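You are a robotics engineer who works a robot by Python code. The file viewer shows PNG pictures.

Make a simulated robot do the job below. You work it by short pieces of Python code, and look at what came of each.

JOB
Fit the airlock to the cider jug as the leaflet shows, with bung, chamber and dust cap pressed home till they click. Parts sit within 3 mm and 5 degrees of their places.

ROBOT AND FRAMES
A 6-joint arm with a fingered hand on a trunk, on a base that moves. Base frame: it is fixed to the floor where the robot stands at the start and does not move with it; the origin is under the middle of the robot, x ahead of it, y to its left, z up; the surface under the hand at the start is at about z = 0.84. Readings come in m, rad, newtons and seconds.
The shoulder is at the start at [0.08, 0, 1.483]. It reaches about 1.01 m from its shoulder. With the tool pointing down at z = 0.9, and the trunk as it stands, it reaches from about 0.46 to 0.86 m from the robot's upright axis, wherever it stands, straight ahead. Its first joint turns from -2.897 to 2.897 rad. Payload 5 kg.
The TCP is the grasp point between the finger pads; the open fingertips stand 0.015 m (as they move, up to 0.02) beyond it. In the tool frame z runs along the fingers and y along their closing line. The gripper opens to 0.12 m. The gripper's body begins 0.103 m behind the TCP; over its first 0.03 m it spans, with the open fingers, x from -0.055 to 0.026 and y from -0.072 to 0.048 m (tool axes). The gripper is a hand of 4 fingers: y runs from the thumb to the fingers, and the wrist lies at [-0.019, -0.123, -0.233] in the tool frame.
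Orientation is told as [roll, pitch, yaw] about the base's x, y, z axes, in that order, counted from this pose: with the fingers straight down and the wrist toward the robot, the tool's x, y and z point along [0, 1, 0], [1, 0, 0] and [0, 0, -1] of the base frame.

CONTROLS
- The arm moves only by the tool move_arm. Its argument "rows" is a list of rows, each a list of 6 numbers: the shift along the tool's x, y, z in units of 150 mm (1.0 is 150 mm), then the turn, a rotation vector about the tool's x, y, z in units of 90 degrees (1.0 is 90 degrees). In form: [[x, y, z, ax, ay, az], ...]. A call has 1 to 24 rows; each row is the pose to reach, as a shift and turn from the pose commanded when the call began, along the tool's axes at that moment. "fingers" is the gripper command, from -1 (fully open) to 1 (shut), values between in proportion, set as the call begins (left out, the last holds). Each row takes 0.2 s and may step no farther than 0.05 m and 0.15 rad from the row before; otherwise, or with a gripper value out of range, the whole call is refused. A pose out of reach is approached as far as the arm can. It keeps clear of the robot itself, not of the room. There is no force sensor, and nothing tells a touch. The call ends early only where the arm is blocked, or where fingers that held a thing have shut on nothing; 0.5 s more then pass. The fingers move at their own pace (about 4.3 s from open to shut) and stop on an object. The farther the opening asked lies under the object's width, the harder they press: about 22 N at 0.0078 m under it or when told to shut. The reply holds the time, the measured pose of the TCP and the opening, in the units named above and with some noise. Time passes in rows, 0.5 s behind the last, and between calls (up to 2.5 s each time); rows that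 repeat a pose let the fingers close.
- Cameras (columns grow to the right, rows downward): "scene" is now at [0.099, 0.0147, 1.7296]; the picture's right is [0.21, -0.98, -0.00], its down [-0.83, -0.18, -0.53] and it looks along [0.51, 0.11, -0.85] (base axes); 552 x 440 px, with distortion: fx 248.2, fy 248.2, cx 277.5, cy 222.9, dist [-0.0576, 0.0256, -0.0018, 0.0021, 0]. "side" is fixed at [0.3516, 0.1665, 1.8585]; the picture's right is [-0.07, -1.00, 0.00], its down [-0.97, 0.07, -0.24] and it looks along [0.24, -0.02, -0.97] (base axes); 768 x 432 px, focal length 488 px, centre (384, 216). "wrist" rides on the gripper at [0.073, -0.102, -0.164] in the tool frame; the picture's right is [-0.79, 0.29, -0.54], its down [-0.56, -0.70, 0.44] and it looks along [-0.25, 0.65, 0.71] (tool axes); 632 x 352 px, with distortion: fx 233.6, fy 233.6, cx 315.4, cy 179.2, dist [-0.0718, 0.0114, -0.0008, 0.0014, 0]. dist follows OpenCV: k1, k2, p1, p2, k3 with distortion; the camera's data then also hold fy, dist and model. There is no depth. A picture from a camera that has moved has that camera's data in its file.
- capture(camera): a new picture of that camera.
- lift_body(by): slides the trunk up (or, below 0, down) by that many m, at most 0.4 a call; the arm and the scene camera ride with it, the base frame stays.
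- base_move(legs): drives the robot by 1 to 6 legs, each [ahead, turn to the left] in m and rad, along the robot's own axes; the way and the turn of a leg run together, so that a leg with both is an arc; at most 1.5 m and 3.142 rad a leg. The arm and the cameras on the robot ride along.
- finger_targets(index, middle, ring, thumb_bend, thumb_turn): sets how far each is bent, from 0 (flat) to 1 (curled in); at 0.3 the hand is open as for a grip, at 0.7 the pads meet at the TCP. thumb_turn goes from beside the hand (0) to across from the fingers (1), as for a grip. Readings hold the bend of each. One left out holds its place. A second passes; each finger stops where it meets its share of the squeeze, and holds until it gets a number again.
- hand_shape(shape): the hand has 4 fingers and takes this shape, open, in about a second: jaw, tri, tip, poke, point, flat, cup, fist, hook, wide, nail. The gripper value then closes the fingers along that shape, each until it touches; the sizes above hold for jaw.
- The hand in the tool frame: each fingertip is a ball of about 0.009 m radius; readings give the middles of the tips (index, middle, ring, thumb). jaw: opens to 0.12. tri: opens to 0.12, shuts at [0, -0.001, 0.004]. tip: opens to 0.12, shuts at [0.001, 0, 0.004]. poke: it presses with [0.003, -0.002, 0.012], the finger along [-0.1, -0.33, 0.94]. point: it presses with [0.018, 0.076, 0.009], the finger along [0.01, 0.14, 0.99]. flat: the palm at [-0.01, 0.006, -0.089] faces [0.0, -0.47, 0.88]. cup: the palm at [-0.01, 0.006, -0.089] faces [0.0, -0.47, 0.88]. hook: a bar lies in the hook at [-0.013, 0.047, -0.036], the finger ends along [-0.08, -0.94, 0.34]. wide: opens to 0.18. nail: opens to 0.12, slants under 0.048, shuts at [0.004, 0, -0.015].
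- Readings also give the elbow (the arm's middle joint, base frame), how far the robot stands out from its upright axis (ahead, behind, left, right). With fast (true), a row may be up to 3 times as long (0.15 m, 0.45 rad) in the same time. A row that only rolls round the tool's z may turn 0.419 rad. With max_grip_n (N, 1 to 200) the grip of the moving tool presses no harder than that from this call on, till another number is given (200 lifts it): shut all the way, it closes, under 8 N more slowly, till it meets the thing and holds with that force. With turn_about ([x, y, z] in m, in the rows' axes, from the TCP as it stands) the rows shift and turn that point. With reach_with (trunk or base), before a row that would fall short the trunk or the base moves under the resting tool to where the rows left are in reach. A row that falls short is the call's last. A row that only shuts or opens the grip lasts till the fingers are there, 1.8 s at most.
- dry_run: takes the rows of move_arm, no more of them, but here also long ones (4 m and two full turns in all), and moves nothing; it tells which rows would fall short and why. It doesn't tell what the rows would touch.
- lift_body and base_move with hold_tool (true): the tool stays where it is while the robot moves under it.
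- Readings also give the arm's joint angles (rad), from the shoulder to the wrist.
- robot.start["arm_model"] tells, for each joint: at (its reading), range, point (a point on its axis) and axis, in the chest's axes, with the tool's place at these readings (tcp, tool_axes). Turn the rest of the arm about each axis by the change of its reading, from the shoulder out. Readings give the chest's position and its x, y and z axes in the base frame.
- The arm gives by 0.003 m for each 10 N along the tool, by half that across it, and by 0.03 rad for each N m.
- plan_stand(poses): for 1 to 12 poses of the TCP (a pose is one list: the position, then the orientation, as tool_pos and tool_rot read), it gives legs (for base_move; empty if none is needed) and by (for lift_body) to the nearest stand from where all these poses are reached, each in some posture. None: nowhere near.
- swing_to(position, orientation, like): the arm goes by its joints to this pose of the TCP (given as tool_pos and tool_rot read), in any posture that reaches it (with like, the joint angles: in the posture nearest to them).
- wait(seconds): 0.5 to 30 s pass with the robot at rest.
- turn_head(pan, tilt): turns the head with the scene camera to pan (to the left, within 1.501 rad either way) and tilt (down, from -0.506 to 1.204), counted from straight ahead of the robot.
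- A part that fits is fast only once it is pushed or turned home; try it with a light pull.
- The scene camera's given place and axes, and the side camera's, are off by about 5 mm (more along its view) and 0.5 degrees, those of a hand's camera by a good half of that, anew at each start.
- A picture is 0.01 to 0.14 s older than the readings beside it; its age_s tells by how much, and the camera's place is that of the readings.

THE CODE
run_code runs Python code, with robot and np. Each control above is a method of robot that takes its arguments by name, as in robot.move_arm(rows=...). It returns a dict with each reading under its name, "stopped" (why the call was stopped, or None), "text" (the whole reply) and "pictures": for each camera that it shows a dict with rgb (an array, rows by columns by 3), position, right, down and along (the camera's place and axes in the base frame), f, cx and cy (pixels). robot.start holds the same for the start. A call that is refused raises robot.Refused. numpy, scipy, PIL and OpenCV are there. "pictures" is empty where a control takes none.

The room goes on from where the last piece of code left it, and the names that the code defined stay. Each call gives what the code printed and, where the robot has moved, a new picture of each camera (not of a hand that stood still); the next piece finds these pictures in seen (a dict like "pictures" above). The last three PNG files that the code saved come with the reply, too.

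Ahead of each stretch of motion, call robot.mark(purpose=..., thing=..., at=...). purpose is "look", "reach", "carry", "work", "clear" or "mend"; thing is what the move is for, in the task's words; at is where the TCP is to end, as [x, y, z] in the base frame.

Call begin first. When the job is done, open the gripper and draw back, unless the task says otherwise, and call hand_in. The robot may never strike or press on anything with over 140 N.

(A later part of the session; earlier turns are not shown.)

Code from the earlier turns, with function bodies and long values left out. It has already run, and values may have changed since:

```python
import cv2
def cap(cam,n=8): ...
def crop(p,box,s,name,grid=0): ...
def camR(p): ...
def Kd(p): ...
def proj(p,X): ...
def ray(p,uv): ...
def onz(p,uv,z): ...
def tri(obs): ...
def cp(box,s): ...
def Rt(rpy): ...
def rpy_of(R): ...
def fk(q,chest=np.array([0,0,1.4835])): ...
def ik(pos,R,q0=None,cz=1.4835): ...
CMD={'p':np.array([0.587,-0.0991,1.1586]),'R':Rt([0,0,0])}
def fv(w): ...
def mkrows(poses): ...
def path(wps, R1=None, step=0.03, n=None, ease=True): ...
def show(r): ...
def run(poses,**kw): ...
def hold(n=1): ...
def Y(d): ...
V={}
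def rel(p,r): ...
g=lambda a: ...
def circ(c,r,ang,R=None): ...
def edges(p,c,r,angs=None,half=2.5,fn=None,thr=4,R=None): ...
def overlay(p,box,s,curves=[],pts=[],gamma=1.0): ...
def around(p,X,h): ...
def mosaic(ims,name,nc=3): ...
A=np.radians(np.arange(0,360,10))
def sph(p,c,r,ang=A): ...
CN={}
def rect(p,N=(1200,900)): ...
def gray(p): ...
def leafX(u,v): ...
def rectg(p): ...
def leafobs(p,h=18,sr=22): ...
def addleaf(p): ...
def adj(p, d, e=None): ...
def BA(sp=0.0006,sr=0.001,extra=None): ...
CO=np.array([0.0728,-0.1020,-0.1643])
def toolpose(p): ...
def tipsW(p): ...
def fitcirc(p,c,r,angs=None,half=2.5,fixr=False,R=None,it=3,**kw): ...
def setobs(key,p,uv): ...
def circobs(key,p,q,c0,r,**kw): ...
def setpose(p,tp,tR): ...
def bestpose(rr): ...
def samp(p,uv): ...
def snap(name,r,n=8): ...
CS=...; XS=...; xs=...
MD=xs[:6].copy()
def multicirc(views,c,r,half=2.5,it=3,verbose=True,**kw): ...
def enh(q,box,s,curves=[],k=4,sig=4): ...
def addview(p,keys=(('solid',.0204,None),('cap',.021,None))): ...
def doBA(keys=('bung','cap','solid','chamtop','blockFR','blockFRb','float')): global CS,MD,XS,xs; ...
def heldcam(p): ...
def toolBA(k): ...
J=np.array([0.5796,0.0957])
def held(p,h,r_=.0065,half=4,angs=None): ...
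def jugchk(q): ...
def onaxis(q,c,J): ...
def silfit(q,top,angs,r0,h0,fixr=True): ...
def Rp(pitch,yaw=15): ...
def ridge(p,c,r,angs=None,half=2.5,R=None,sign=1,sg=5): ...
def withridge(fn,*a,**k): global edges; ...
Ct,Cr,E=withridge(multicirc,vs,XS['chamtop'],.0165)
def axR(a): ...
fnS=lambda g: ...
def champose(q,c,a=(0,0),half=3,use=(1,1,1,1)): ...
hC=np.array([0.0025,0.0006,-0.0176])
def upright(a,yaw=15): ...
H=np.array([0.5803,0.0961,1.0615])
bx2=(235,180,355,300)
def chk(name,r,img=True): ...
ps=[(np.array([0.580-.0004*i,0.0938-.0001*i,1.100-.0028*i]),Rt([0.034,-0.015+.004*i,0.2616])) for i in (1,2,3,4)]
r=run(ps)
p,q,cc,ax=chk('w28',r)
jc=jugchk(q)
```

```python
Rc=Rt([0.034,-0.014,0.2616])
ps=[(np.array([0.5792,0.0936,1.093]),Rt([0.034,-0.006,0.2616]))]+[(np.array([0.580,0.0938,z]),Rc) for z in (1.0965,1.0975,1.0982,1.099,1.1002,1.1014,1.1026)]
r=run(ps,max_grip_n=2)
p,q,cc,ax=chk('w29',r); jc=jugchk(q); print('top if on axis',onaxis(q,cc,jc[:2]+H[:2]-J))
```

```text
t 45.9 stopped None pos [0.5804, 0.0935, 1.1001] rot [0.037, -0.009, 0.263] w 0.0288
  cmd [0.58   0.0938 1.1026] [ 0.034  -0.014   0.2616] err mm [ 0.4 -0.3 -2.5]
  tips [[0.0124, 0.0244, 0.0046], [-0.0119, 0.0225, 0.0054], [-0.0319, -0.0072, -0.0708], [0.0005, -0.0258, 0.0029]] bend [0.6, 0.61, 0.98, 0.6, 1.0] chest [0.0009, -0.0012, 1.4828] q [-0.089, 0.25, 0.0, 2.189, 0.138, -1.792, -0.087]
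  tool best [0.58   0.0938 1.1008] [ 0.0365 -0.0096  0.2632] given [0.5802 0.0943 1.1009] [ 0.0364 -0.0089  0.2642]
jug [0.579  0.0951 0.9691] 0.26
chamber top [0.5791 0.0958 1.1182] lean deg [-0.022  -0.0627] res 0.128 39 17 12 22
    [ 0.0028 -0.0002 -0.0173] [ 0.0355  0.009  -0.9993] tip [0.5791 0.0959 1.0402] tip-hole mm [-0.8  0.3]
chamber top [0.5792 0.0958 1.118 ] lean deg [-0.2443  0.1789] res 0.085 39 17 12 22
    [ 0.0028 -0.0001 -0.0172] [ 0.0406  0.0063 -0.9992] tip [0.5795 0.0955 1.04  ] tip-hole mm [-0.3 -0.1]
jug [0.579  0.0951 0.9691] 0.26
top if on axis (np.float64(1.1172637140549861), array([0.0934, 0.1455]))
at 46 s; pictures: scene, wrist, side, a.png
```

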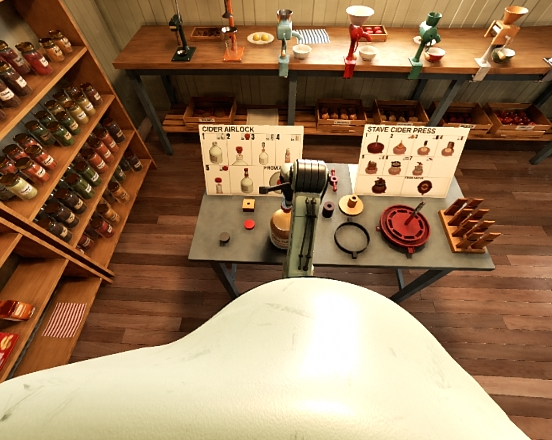

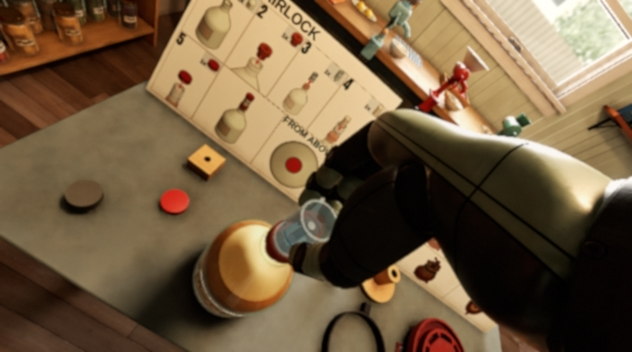

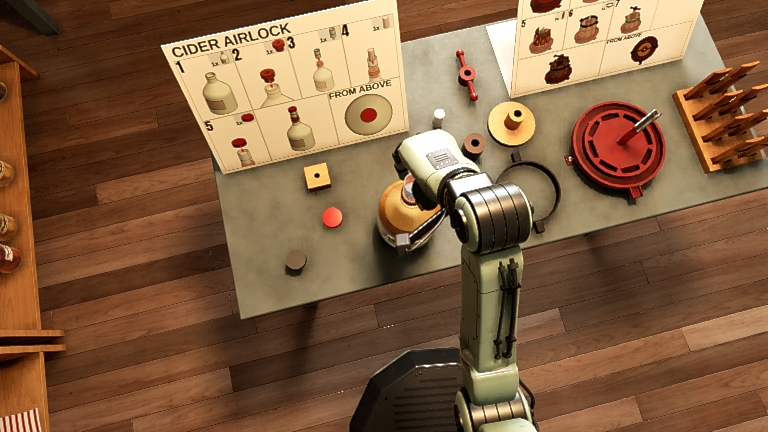

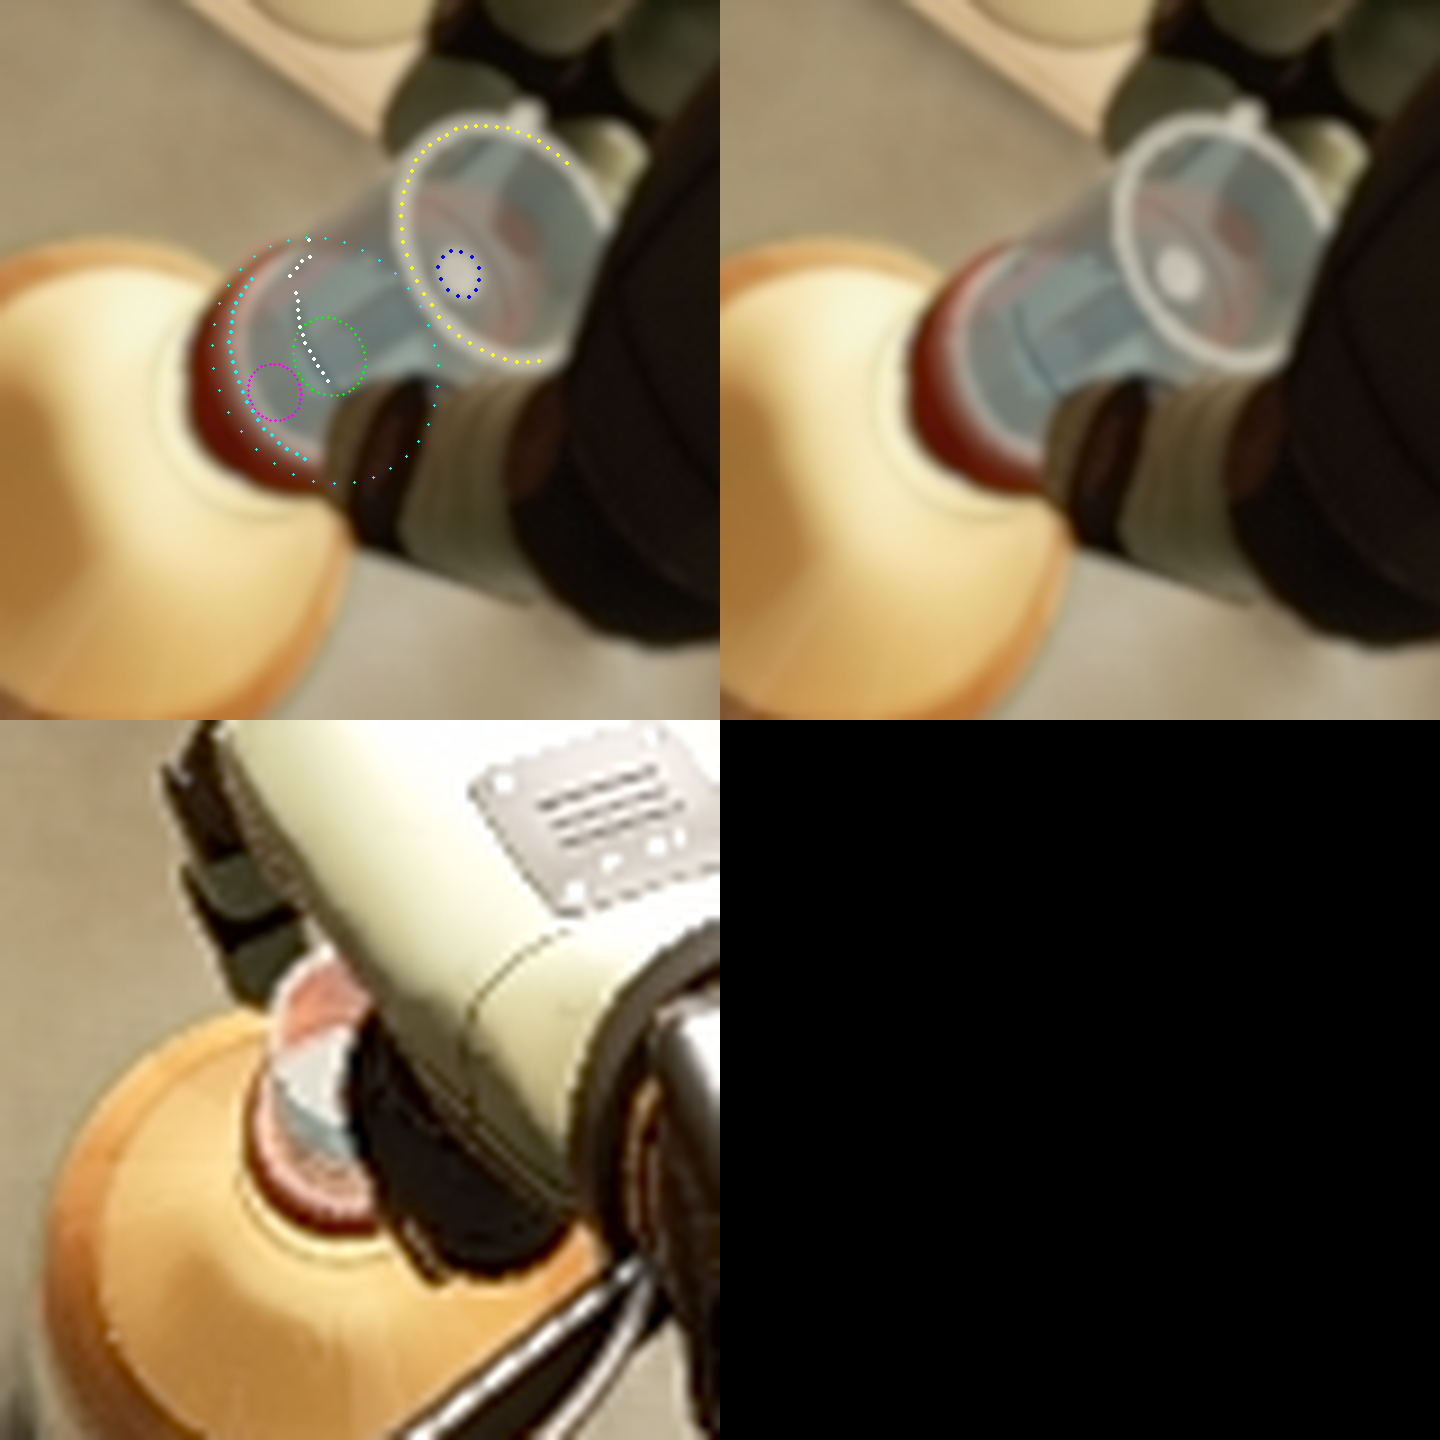

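```python
r=run([(np.array([0.580,0.0938,z]),Rc) for z in (1.1037,1.1048)])
p,q,cc,ax=chk('w30',r); jc=jugchk(q); print('top if on axis',onaxis(q,cc,jc[:2]+H[:2]-J))
# the float, from the pictures so far
ks=['w0','w1','w20','w21','w22','w23']
qs={k:(CS[k] if k in CS else adj(V[k],MD)) for k in ks}; qs['S']=CS['S']
Ft,Fr,E=multicirc([(qs[k],None) for k in ('w0','w1','S','w20','w22')],XS['float'],.011,half=3)
mosaic([overlay(qs[k],around(qs[k],Ft-[0,0,.022],25),8,[circ(Ft,.0115,A),circ(np.r_[Ft[:2],.842],.0115,A)]) for k in ('w0','w1','S','w20','w22','w23')],'b.png')
```

```text
t 46.5 stopped None pos [0.5812, 0.0943, 1.1031] rot [0.037, -0.009, 0.263] w 0.0288
  cmd [0.58   0.0938 1.1048] [ 0.034  -0.014   0.2616] err mm [ 1.2  0.5 -1.7]
  tips [[0.0124, 0.0244, 0.0046], [-0.0119, 0.0225, 0.0054], [-0.0332, -0.007, -0.0691], [0.0005, -0.0258, 0.0029]] bend [0.6, 0.61, 0.98, 0.6, 1.0] chest [0.0008, -0.0012, 1.4829] q [-0.089, 0.253, 0.0, 2.189, 0.138, -1.796, -0.087]
  tool best [0.5805 0.0941 1.1029] [ 0.0364 -0.0091  0.2634] given [0.5808 0.0951 1.1021] [ 0.0351 -0.0088  0.2678]
jug [0.5791 0.0947 0.9691] 0.24
chamber top [0.5784 0.0963 1.1201] lean deg [0.5878 0.1273] res 0.174 39 17 12 22
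    [ 0.0032 -0.0013 -0.0171] [ 0.0358  0.0196 -0.9992] tip [0.5776 0.0961 1.0421] tip-hole mm [-2.3  0.8]
chamber top [0.5792 0.0962 1.1191] lean deg [0.0697 0.4127] res 0.114 39 18 12 22
    [ 0.0029 -0.0006 -0.0161] [ 0.043   0.0122 -0.999 ] tip [0.5791 0.0956 1.0411] tip-hole mm [-0.8  0.3]
jug [0.5791 0.0947 0.9691] 0.24
top if on axis (np.float64(1.1179295073824211), array([0.5624, 0.8884]))
[0.8025 0.007  0.8886] 0.01136 [(45, 0.18), (45, 0.12), (45, 0.2), (45, 0.07), (45, 0.32)]
at 47 s; pictures: scene, wrist, side, a.png, b.png
```

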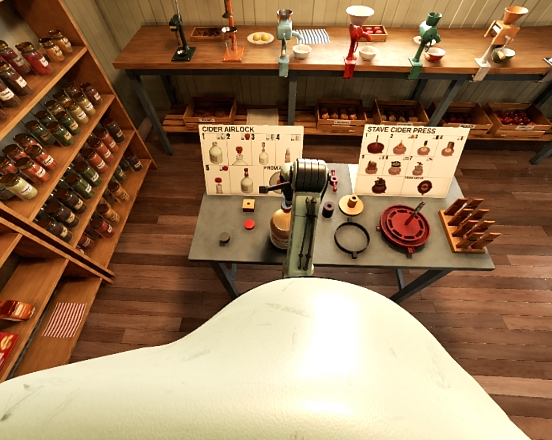

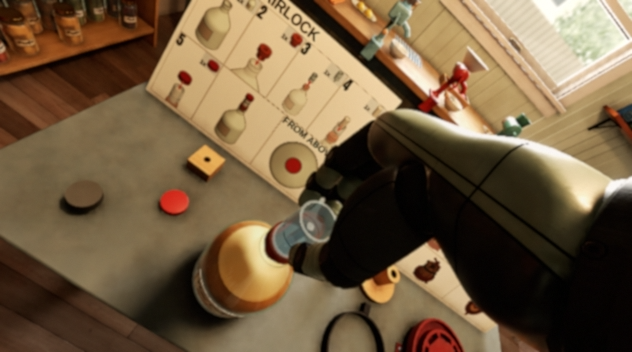

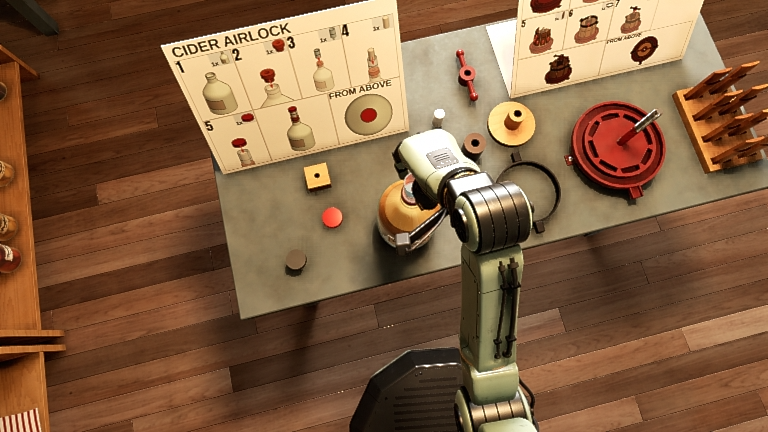

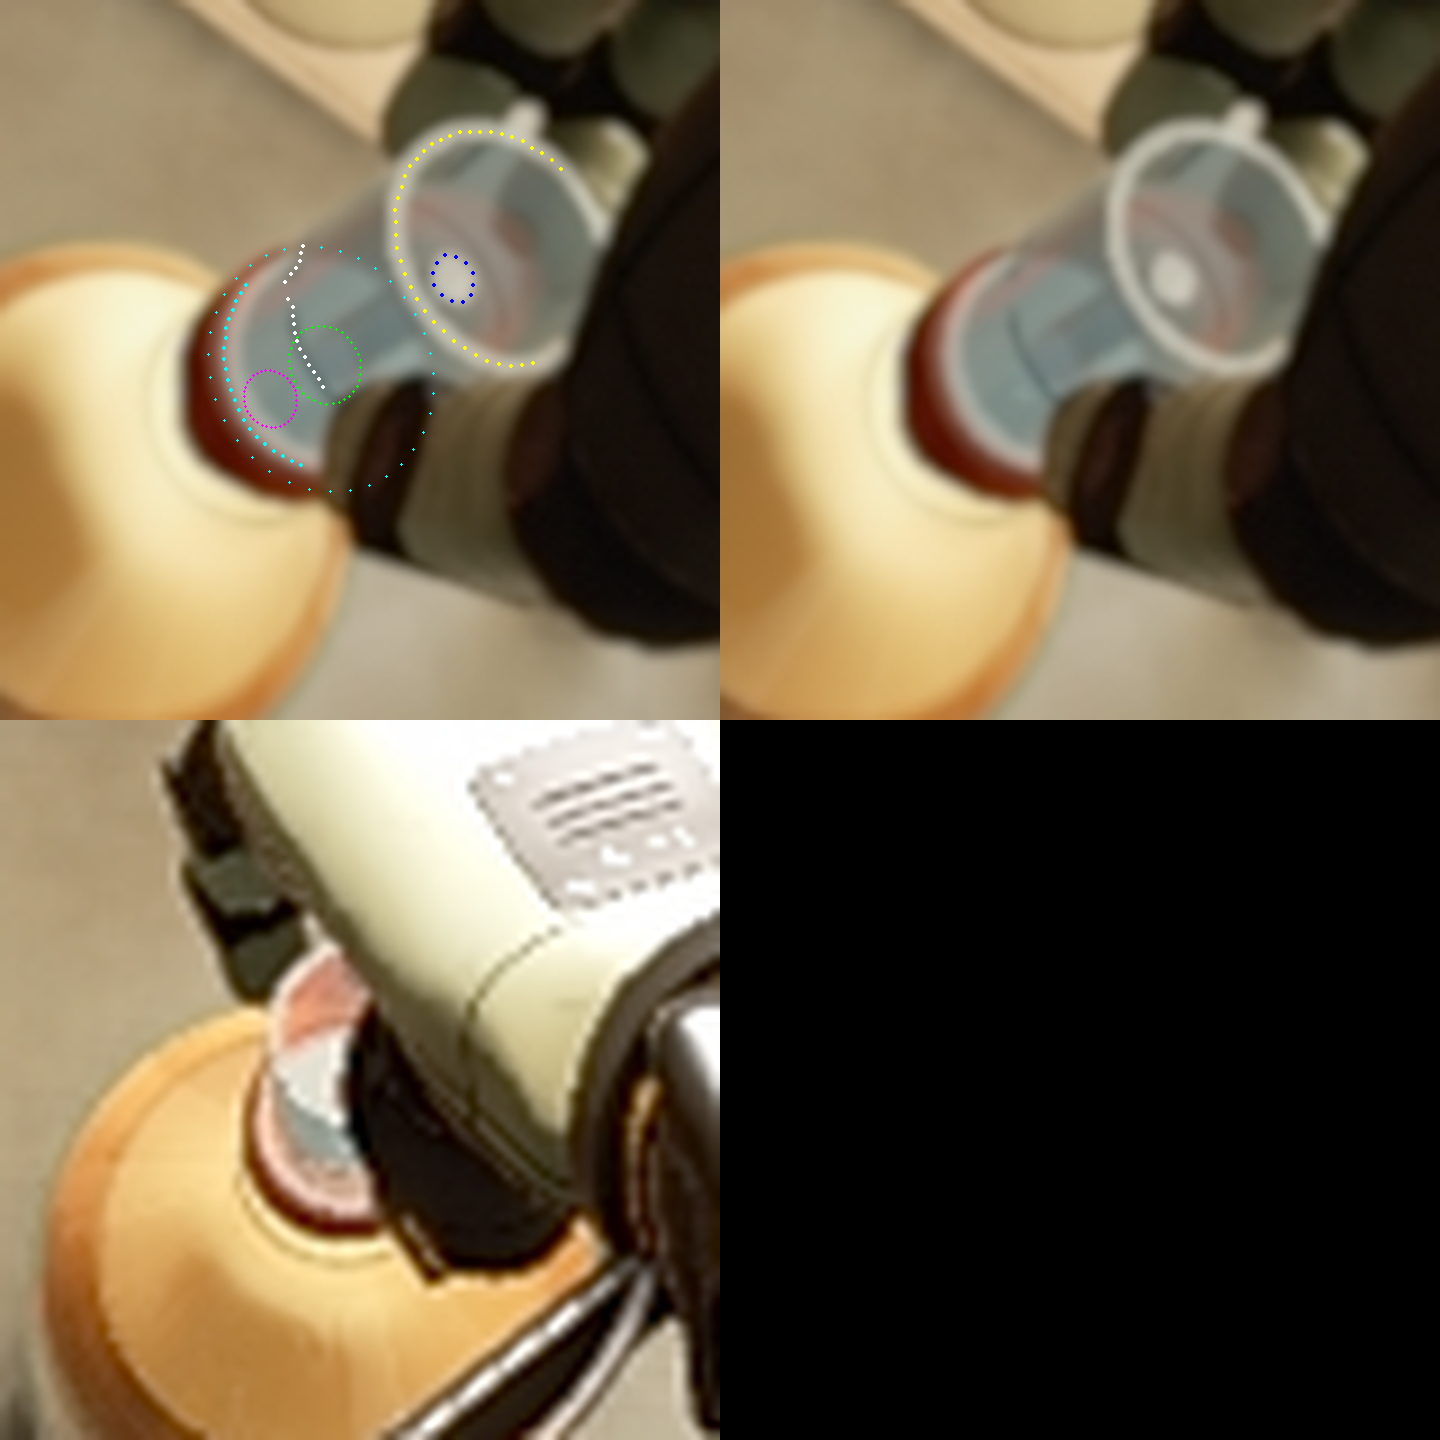

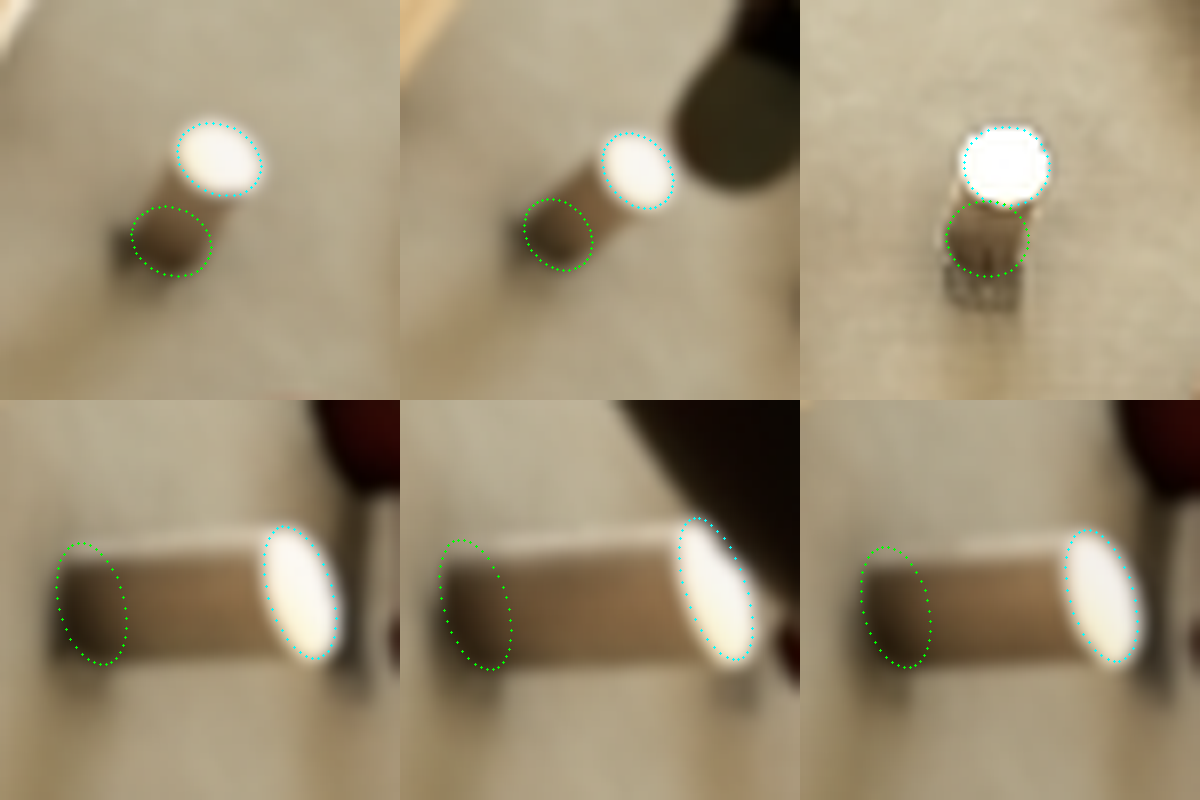

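```python
def segd(a,b,X):
    t=np.clip(((X-a)@(b-a))/((b-a)@(b-a)),0,1); return np.linalg.norm(X-(a+np.outer(t,b-a)),axis=1).min()
JA=np.array([[0.58,0.096,z] for z in np.arange(1.0,1.121,.01)])
for cz in (1.483,1.513,1.523):
    for yaw in (0,8,15):
        qq,cst=ik(np.array([0.8005,0.007,0.8886]),Y(yaw),cz=cz); pts=fk(qq,np.array([0,0,cz]))[2]
        q2,_=ik(np.array([0.578,0.095,1.182]),Y(yaw),cz=cz)
        camp=np.array([0.8005,0.007,0.8886])+Y(yaw)@CO
        print(cz,yaw,np.round(qq,2),round(cst,7),'forearm-jug',round(segd(pts[4],pts[5],JA),3),'cam',camp,'q6 at jug',round(q2[5],3))
print(CN, XS['leafR'])
```

```text
1.483 0 [ 0.02  0.59 -0.    0.96  0.02 -0.91 -0.03] 0.0 forearm-jug 0.107 cam [0.6985 0.0798 1.0529] q6 at jug -2.05
1.483 8 [ 0.05  0.61  0.    0.93  0.14 -0.91 -0.24] 0.0 forearm-jug 0.12 cam [0.6894 0.0649 1.0529] q6 at jug -2.043
1.483 15 [ 0.07  0.63 -0.    0.89  0.25 -0.92 -0.42] 0.0 forearm-jug 0.132 cam [0.6831 0.0509 1.0529] q6 at jug -2.041
1.513 0 [ 0.02  0.61 -0.    0.84  0.02 -0.8  -0.03] 0.0 forearm-jug 0.107 cam [0.6985 0.0798 1.0529] q6 at jug -1.963
1.513 8 [ 0.05  0.63 -0.    0.8   0.16 -0.8  -0.26] 0.0 forearm-jug 0.121 cam [0.6894 0.0649 1.0529] q6 at jug -1.955
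1.513 15 [ 0.07  0.66 -0.    0.75  0.28 -0.81 -0.46] 0.0 forearm-jug 0.133 cam [0.6831 0.0509 1.0529] q6 at jug -1.954
1.523 0 [ 0.02  0.62  0.    0.79  0.02 -0.76 -0.03] 0.0 forearm-jug 0.108 cam [0.6985 0.0798 1.0529] q6 at jug -1.933
1.523 8 [ 0.05  0.64  0.    0.75  0.16 -0.76 -0.27] 0.0 forearm-jug 0.122 cam [0.6894 0.0649 1.0529] q6 at jug -1.925
1.523 15 [ 0.07  0.67 -0.    0.7   0.29 -0.77 -0.48] 0.0 forearm-jug 0.134 cam [0.6831 0.0509 1.0529] q6 at jug -1.924
{'BL': array([0.7086, 0.4826, 0.8516]), 'BR': array([0.7785, 0.0736, 0.8537]), 'TR': array([0.9305, 0.0983, 1.1061])} [0.7852 0.0721 0.8472]
at 47 s; pictures: none, as the robot has not moved
```

```python
robot.mark(purpose='clear',thing='chamber',at=[0.580,0.094,1.142])
r=run([(np.array([0.580,0.0938,z]),Rc) for z in (1.1048,1.106)],fingers=fv(0.05),max_grip_n=200)
p=snap('w31',r)
if r['gripper_width']>0.04:
    r=robot.lift_body(by=0.037); CMD['p']=CMD['p']+[0,0,0.037]; show(r)
    p=snap('w32',r); q=adj(p,MD); jc=jugchk(q)
    c,rr,e,m=withridge(fitcirc,q,[0.580,0.096,1.117],Cr); print(c,rr,m)
```

```text
t 48.5 stopped None pos [0.5795, 0.0941, 1.1055] rot [0.037, -0.011, 0.263] w 0.0492
  cmd [0.58   0.0938 1.106 ] [ 0.034  -0.014   0.2616] err mm [-0.5  0.3 -0.5]
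  tips [[0.0121, 0.0346, 0.0033], [-0.012, 0.0341, 0.0052], [-0.0329, -0.0077, -0.0659], [0.0004, -0.0351, 0.0046]] bend [0.54, 0.53, 0.95, 0.54, 1.0] chest [-0.0005, 0.0006, 1.4842] q [-0.089, 0.257, 0.0, 2.194, 0.138, -1.803, -0.086]
  tool best [0.5796 0.094  1.1062] [ 0.0361 -0.0111  0.2633] given [0.5806 0.0938 1.1043] [ 0.0373 -0.0116  0.2649]
t 49.6 stopped None pos [0.5801, 0.0929, 1.1418] rot [0.037, -0.009, 0.263] w 0.0492
  cmd [0.58   0.0938 1.143 ] [ 0.034  -0.014   0.2616] err mm [ 0.1 -0.9 -1.2]
  tips [[0.0121, 0.0346, 0.0033], [-0.012, 0.0341, 0.0052], [-0.0329, -0.0077, -0.0659], [0.0004, -0.0351, 0.0046]] bend [0.54, 0.53, 0.95, 0.54, 1.0] chest [0.0001, -0.0002, 1.5193] q [-0.089, 0.255, 0.0, 2.194, 0.138, -1.801, -0.086]
  tool best [0.5797 0.0934 1.1415] [ 0.0362 -0.0101  0.2632] given [0.58   0.0941 1.1422] [ 0.0351 -0.0088  0.2647]
jug [0.5791 0.094  0.9691] 0.34
[0.5805 0.0952 1.117 ] 0.016754616991295285 0.09359732525588207
at 50 s; pictures: scene, wrist, side
```

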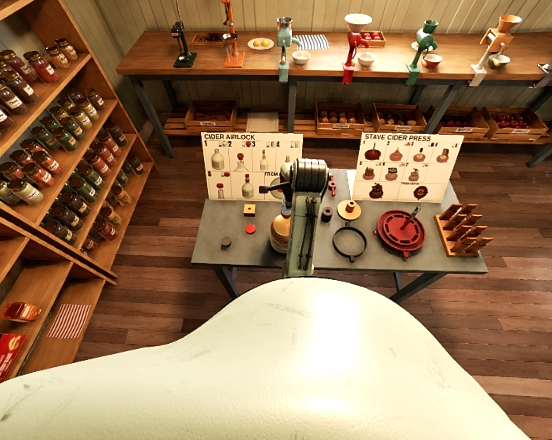

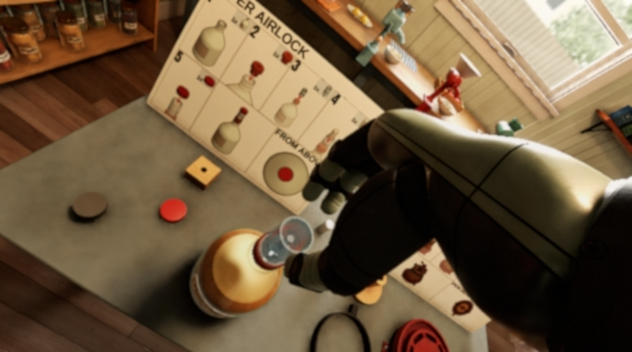

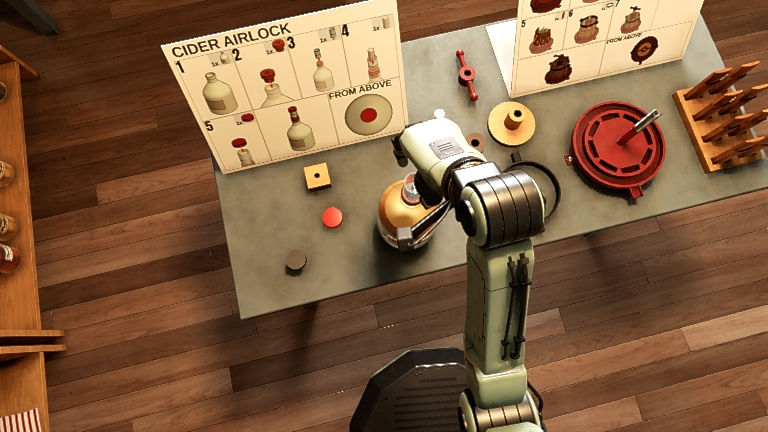

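```python
robot.mark(purpose='reach',thing='float',at=[0.801,0.006,0.889])
Rf=Y(10)
ps=path([(0.60,0.086,1.165),(0.73,0.03,1.15),(0.8005,0.006,1.04),(0.8005,0.006,0.92)],Rf,step=0.033)
d=robot.dry_run(rows=mkrows(ps)); print(d['text'])
if 'every row' in d['text']:
    r=run(ps)
    p=snap('w33',r); q=adj(p,MD)
    c,rr,e,m=fitcirc(q,Ft,Fr,half=4); print(c,rr,m,'in tool',p['tR'].T@(c-p['tp']))
    S4=cap('side'); SA=adj(S4,xs[6:12])
    Ct2,_,E=withridge(multicirc,[(SA,None),(adj(V['w32'],MD),None)],[0.5803,0.096,1.117],Cr); print(withridge(fitcirc,SA,[0.5803,0.096,1.117],Cr)[:2]); jugchk(SA)
    mosaic([overlay(q,(245,170,365,290),6,[circ(c-[0,0,.047],rr,A)],[e],gamma=.7),overlay(SA,around(SA,H,40),9,[],[E[0]])],'a.png')
```

```text
every row is in reach
fingertips at the last pose, as now bent (base frame): [[0.831, 0.024, 0.915], [0.836, 0.0, 0.914], [0.798, -0.028, 0.985], [0.766, 0.0, 0.915]]
t 52.5 stopped None pos [0.8, 0.005, 0.9188] rot [-0.001, -0.001, 0.173] w 0.0492
  cmd [0.8005 0.006  0.92  ] [0.     0.     0.1745] err mm [-0.5 -1.  -1.2]
  tips [[0.0121, 0.0346, 0.0033], [-0.012, 0.0341, 0.0052], [-0.0329, -0.0077, -0.0659], [0.0004, -0.0351, 0.0046]] bend [0.54, 0.53, 0.95, 0.54, 1.0] chest [-0.0001, -0.0001, 1.5193] q [0.058, 0.613, 0.0, 0.904, 0.178, -0.892, -0.3]
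  tool best [0.7999 0.0052 0.9188] [-0.0011 -0.0005  0.1738] given [0.8008 0.0062 0.919 ] [-0.0025  0.0022  0.1775]
[0.8029 0.0072 0.8886] 0.010819996780670613 0.19305528489644425 in tool [0.0015 0.0032 0.0301]
[0.5802 0.0954 1.1175] 0.01677 [(44, 0.31), (45, 0.1)]
(array([0.5802, 0.0955, 1.117 ]), np.float64(0.017197442162133345))
jug [0.5795 0.0957 0.9691] 0.48
at 53 s; pictures: scene, wrist, side, a.png
```

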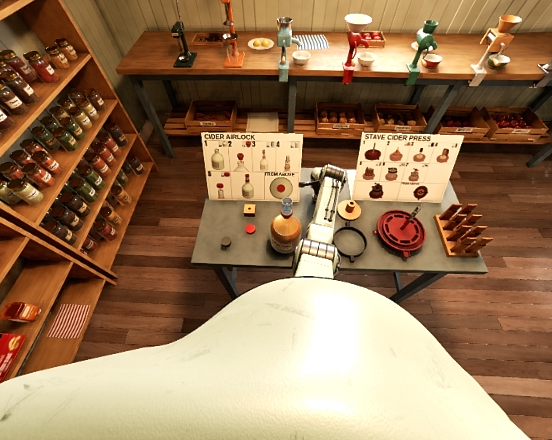

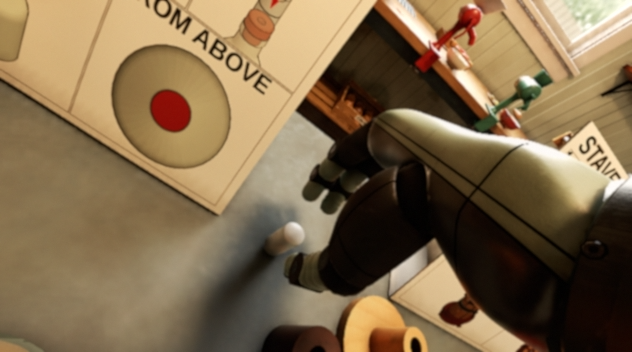

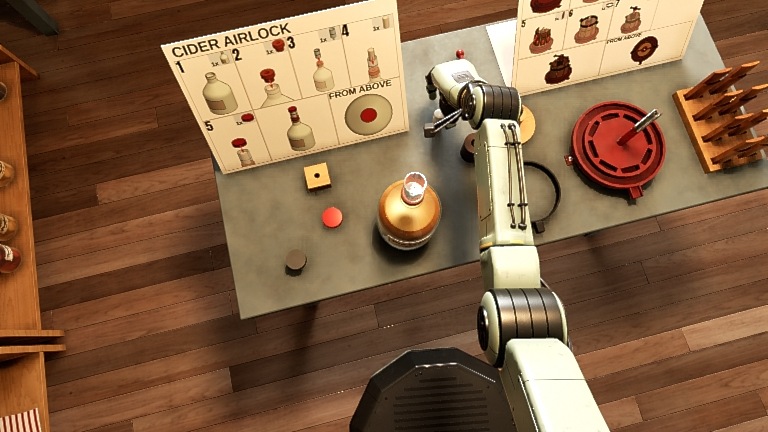

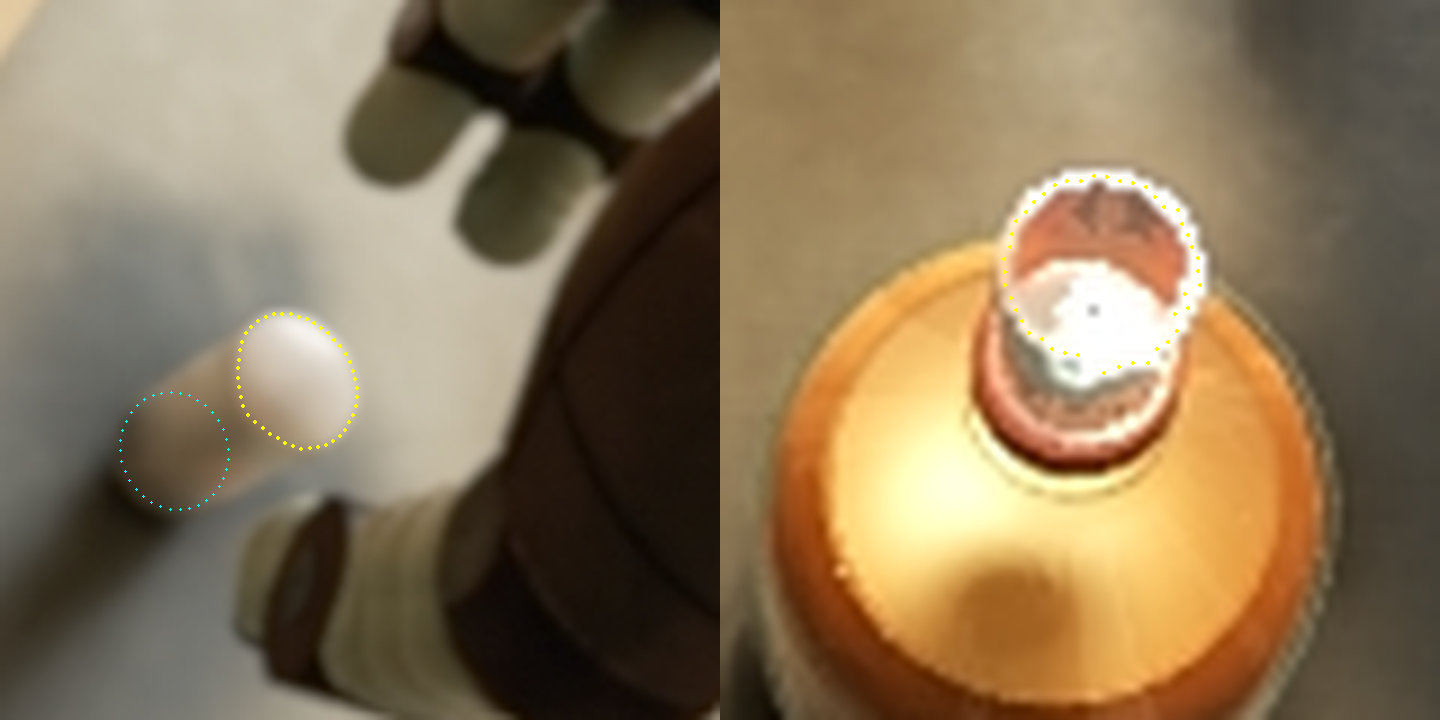

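```python
r=run(path([(0.8012,0.0066,0.8882)],n=3),fingers=fv(0.029))
p=snap('w34',r); q=adj(p,MD); Fr=.011
c,rr,e,m=fitcirc(q,Ft,Fr,half=3); hF=p['tR'].T@(c-p['tp']); print(c,rr,m,'in tool',hF)
print('gaps',[round(np.hypot(t[0]-hF[0],t[1]-hF[1]),4) for t in np.array(r['fingertips'])[[0,1,3]]])
mosaic([overlay(q,(265,180,355,280),8,[circ(c-[0,0,.047],rr,A)]+[sph(q,t,.009) for t in tipsW(p)[[0,1,3]]],[e],gamma=.7),overlay(q,(265,180,355,280),8,gamma=.7)],'a.png')
```

```text
t 53.6 stopped None pos [0.7992, 0.0073, 0.8873] rot [-0.001, -0.001, 0.173] w 0.0316
  cmd [0.8012 0.0066 0.8882] [0.     0.     0.1745] err mm [-2.   0.7 -0.9]
  tips [[0.0111, 0.0231, 0.004], [-0.0129, 0.0223, 0.0039], [-0.0323, -0.0076, -0.0666], [-0.0006, -0.0219, 0.0018]] bend [0.61, 0.62, 0.96, 0.6, 1.0] chest [-0.0001, -0.0002, 1.5193] q [0.054, 0.641, 0.0, 0.756, 0.195, -0.773, -0.326]
  tool best [0.7993 0.0075 0.8868] [-0.0016 -0.0006  0.1742] given [0.8016 0.0086 0.8875] [-0.001  -0.      0.1768]
[0.802  0.0083 0.8886] 0.010877798501231432 0.24963052713083794 in tool [ 0.0003  0.0028 -0.0018]
gaps [np.float64(0.023), np.float64(0.0236), np.float64(0.0247)]
at 54 s; pictures: scene, wrist, side, a.png
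```

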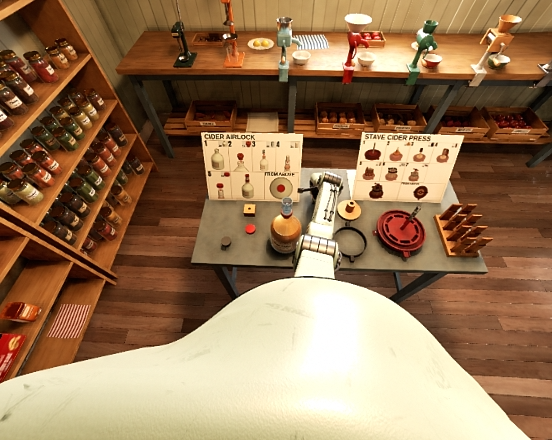

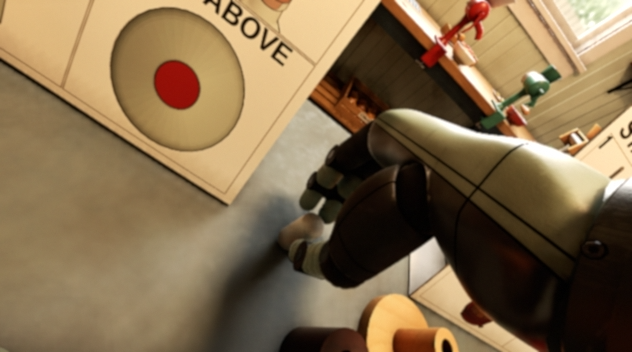

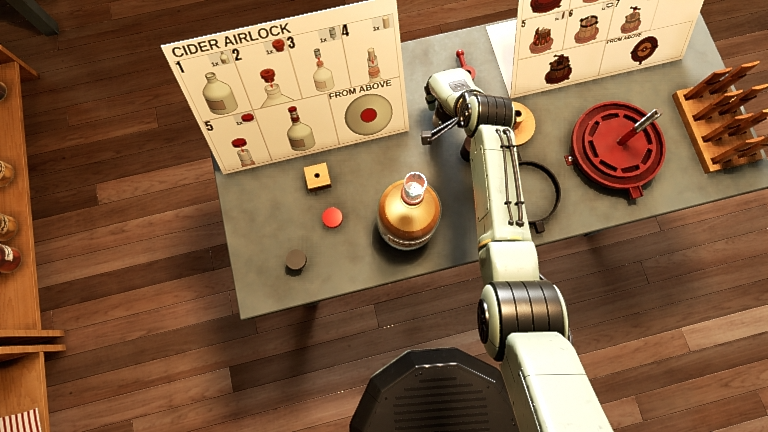

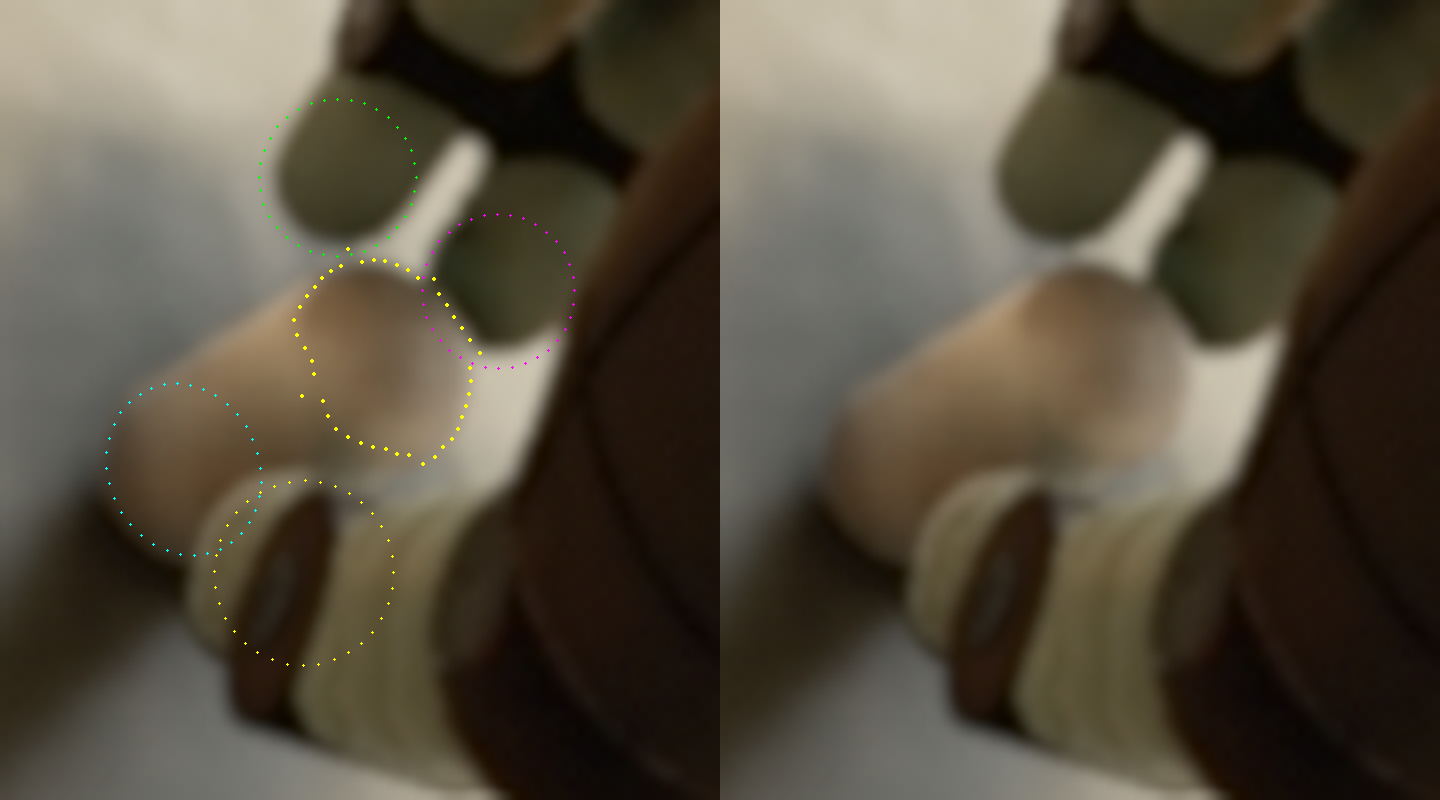

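```python
r=run(hold(1),fingers=1,max_grip_n=3)
p=snap('w35',r); q=adj(p,MD)
c0=p['tp']+p['tR']@hF
print('gaps',[round(np.hypot(t[0]-hF[0],t[1]-hF[1]),4) for t in np.array(r['fingertips'])[[0,1,3]]])
bx3=(265,180,355,280)
mosaic([overlay(q,bx3,8,[circ(c0-[0,0,.047],Fr,A),circ(c0,Fr,A)],gamma=.7),overlay(q,bx3,8,gamma=.7)],'a.png')
```

```text
t 55.1 stopped None pos [0.799, 0.0072, 0.8875] rot [-0.003, -0.002, 0.173] w 0.0182
  cmd [0.8012 0.0066 0.8882] [0.     0.     0.1745] err mm [-2.2  0.6 -0.7]
  tips [[0.0106, 0.0162, 0.0038], [-0.0109, 0.0157, 0.004], [-0.0333, -0.0084, -0.0701], [-0.0002, -0.0204, 0.0031]] bend [0.65, 0.66, 0.97, 0.63, 1.0] chest [-0.0003, -0.0003, 1.5193] q [0.054, 0.641, 0.0, 0.757, 0.194, -0.773, -0.326]
  tool best [0.7994 0.0073 0.8871] [-0.0032 -0.0015  0.1743] given [0.8015 0.0085 0.8877] [-0.0011 -0.0002  0.1765]
gaps [np.float64(0.0169), np.float64(0.0171), np.float64(0.0232)]
at 55 s; pictures: scene, wrist, side, a.png
```

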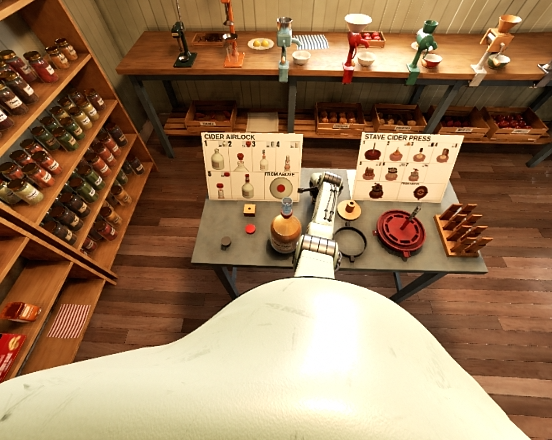

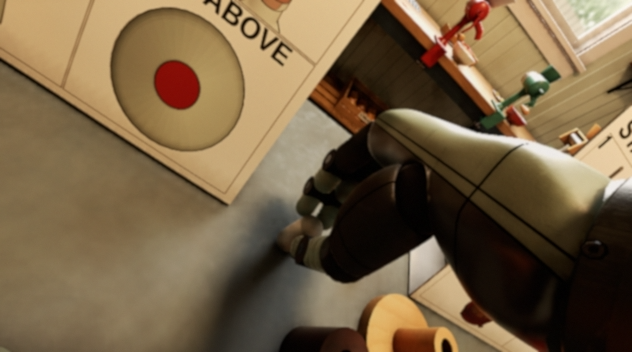

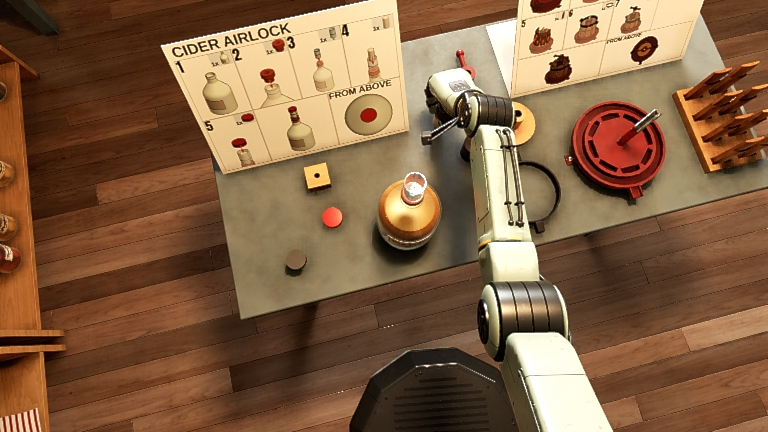

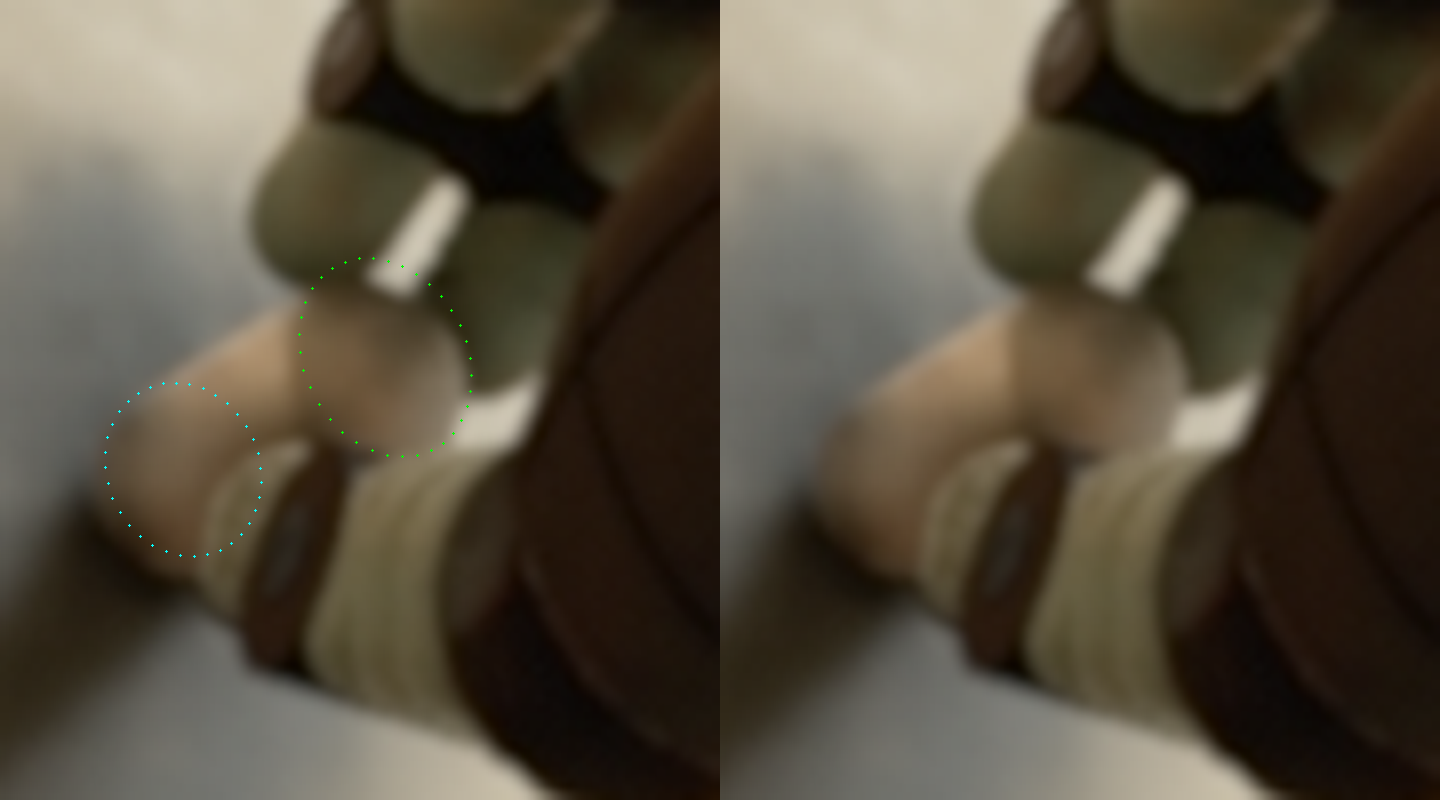

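```python
robot.mark(purpose='carry',thing='float',at=[0.580,0.095,1.131])
r=run(path([(0.8005,0.007,0.93),(0.795,0.009,0.99)],n=5))
p=snap('w36',r,16); q=adj(p,MD)
hF=np.array([0.0,0.0,-0.0015]); FH=0.047
def cylsil(q,top,a,r_,h,n=60):
    R=axR(a); an=np.radians(np.arange(0,360,3.))
    uv=np.r_[proj(q,circ(top,r_,an,R)),proj(q,circ(top-h*R[:,2],r_,an,R))].astype(np.float32)
    hull=cv2.convexHull(uv)[:,0].astype(float); hull=np.r_[hull,hull[:1]]
    s=np.r_[0,np.cumsum(np.linalg.norm(np.diff(hull,axis=0),axis=1))]; t=np.linspace(0,s[-1],n,endpoint=False)
    g=lambda t:np.c_[np.interp(t%s[-1],s,hull[:,0]),np.interp(t%s[-1],s,hull[:,1])]
    P_=g(t); T=g(t+.7)-g(t-.7); N=np.c_[T[:,1],-T[:,0]]; N/=np.linalg.norm(N,axis=1)[:,None]; N*=np.sign(((P_-P_.mean(0))*N).sum(1))[:,None]
    return P_,N,hull
c0=p['tp']+p['tR']@hF
mosaic([overlay(q,bx3,8,[circ(c0-[0,0,FH],Fr,A),circ(c0,Fr,A)],[cylsil(q,c0,(0,0),Fr,FH)[0]],gamma=.7),overlay(q,bx3,8,gamma=.7)],'a.png')
```

```text
t 56.6 stopped None pos [0.795, 0.0102, 0.9896] rot [-0.003, -0.002, 0.173] w 0.0182
  cmd [0.795 0.009 0.99 ] [0.     0.     0.1745] err mm [ 0.   1.2 -0.4]
  tips [[0.0106, 0.0162, 0.0038], [-0.0109, 0.0157, 0.004], [-0.0336, -0.0076, -0.072], [-0.0002, -0.0204, 0.0031]] bend [0.65, 0.66, 0.99, 0.63, 1.0] chest [-0.0003, -0.0002, 1.5193] q [0.051, 0.581, 0.0, 1.164, 0.148, -1.112, -0.248]
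  tool best [0.795  0.0098 0.989 ] [-0.0032 -0.0027  0.1734] given [0.7968 0.0115 0.9882] [-0.0009 -0.0018  0.1756]
at 57 s; pictures: scene, wrist, side, a.png
```

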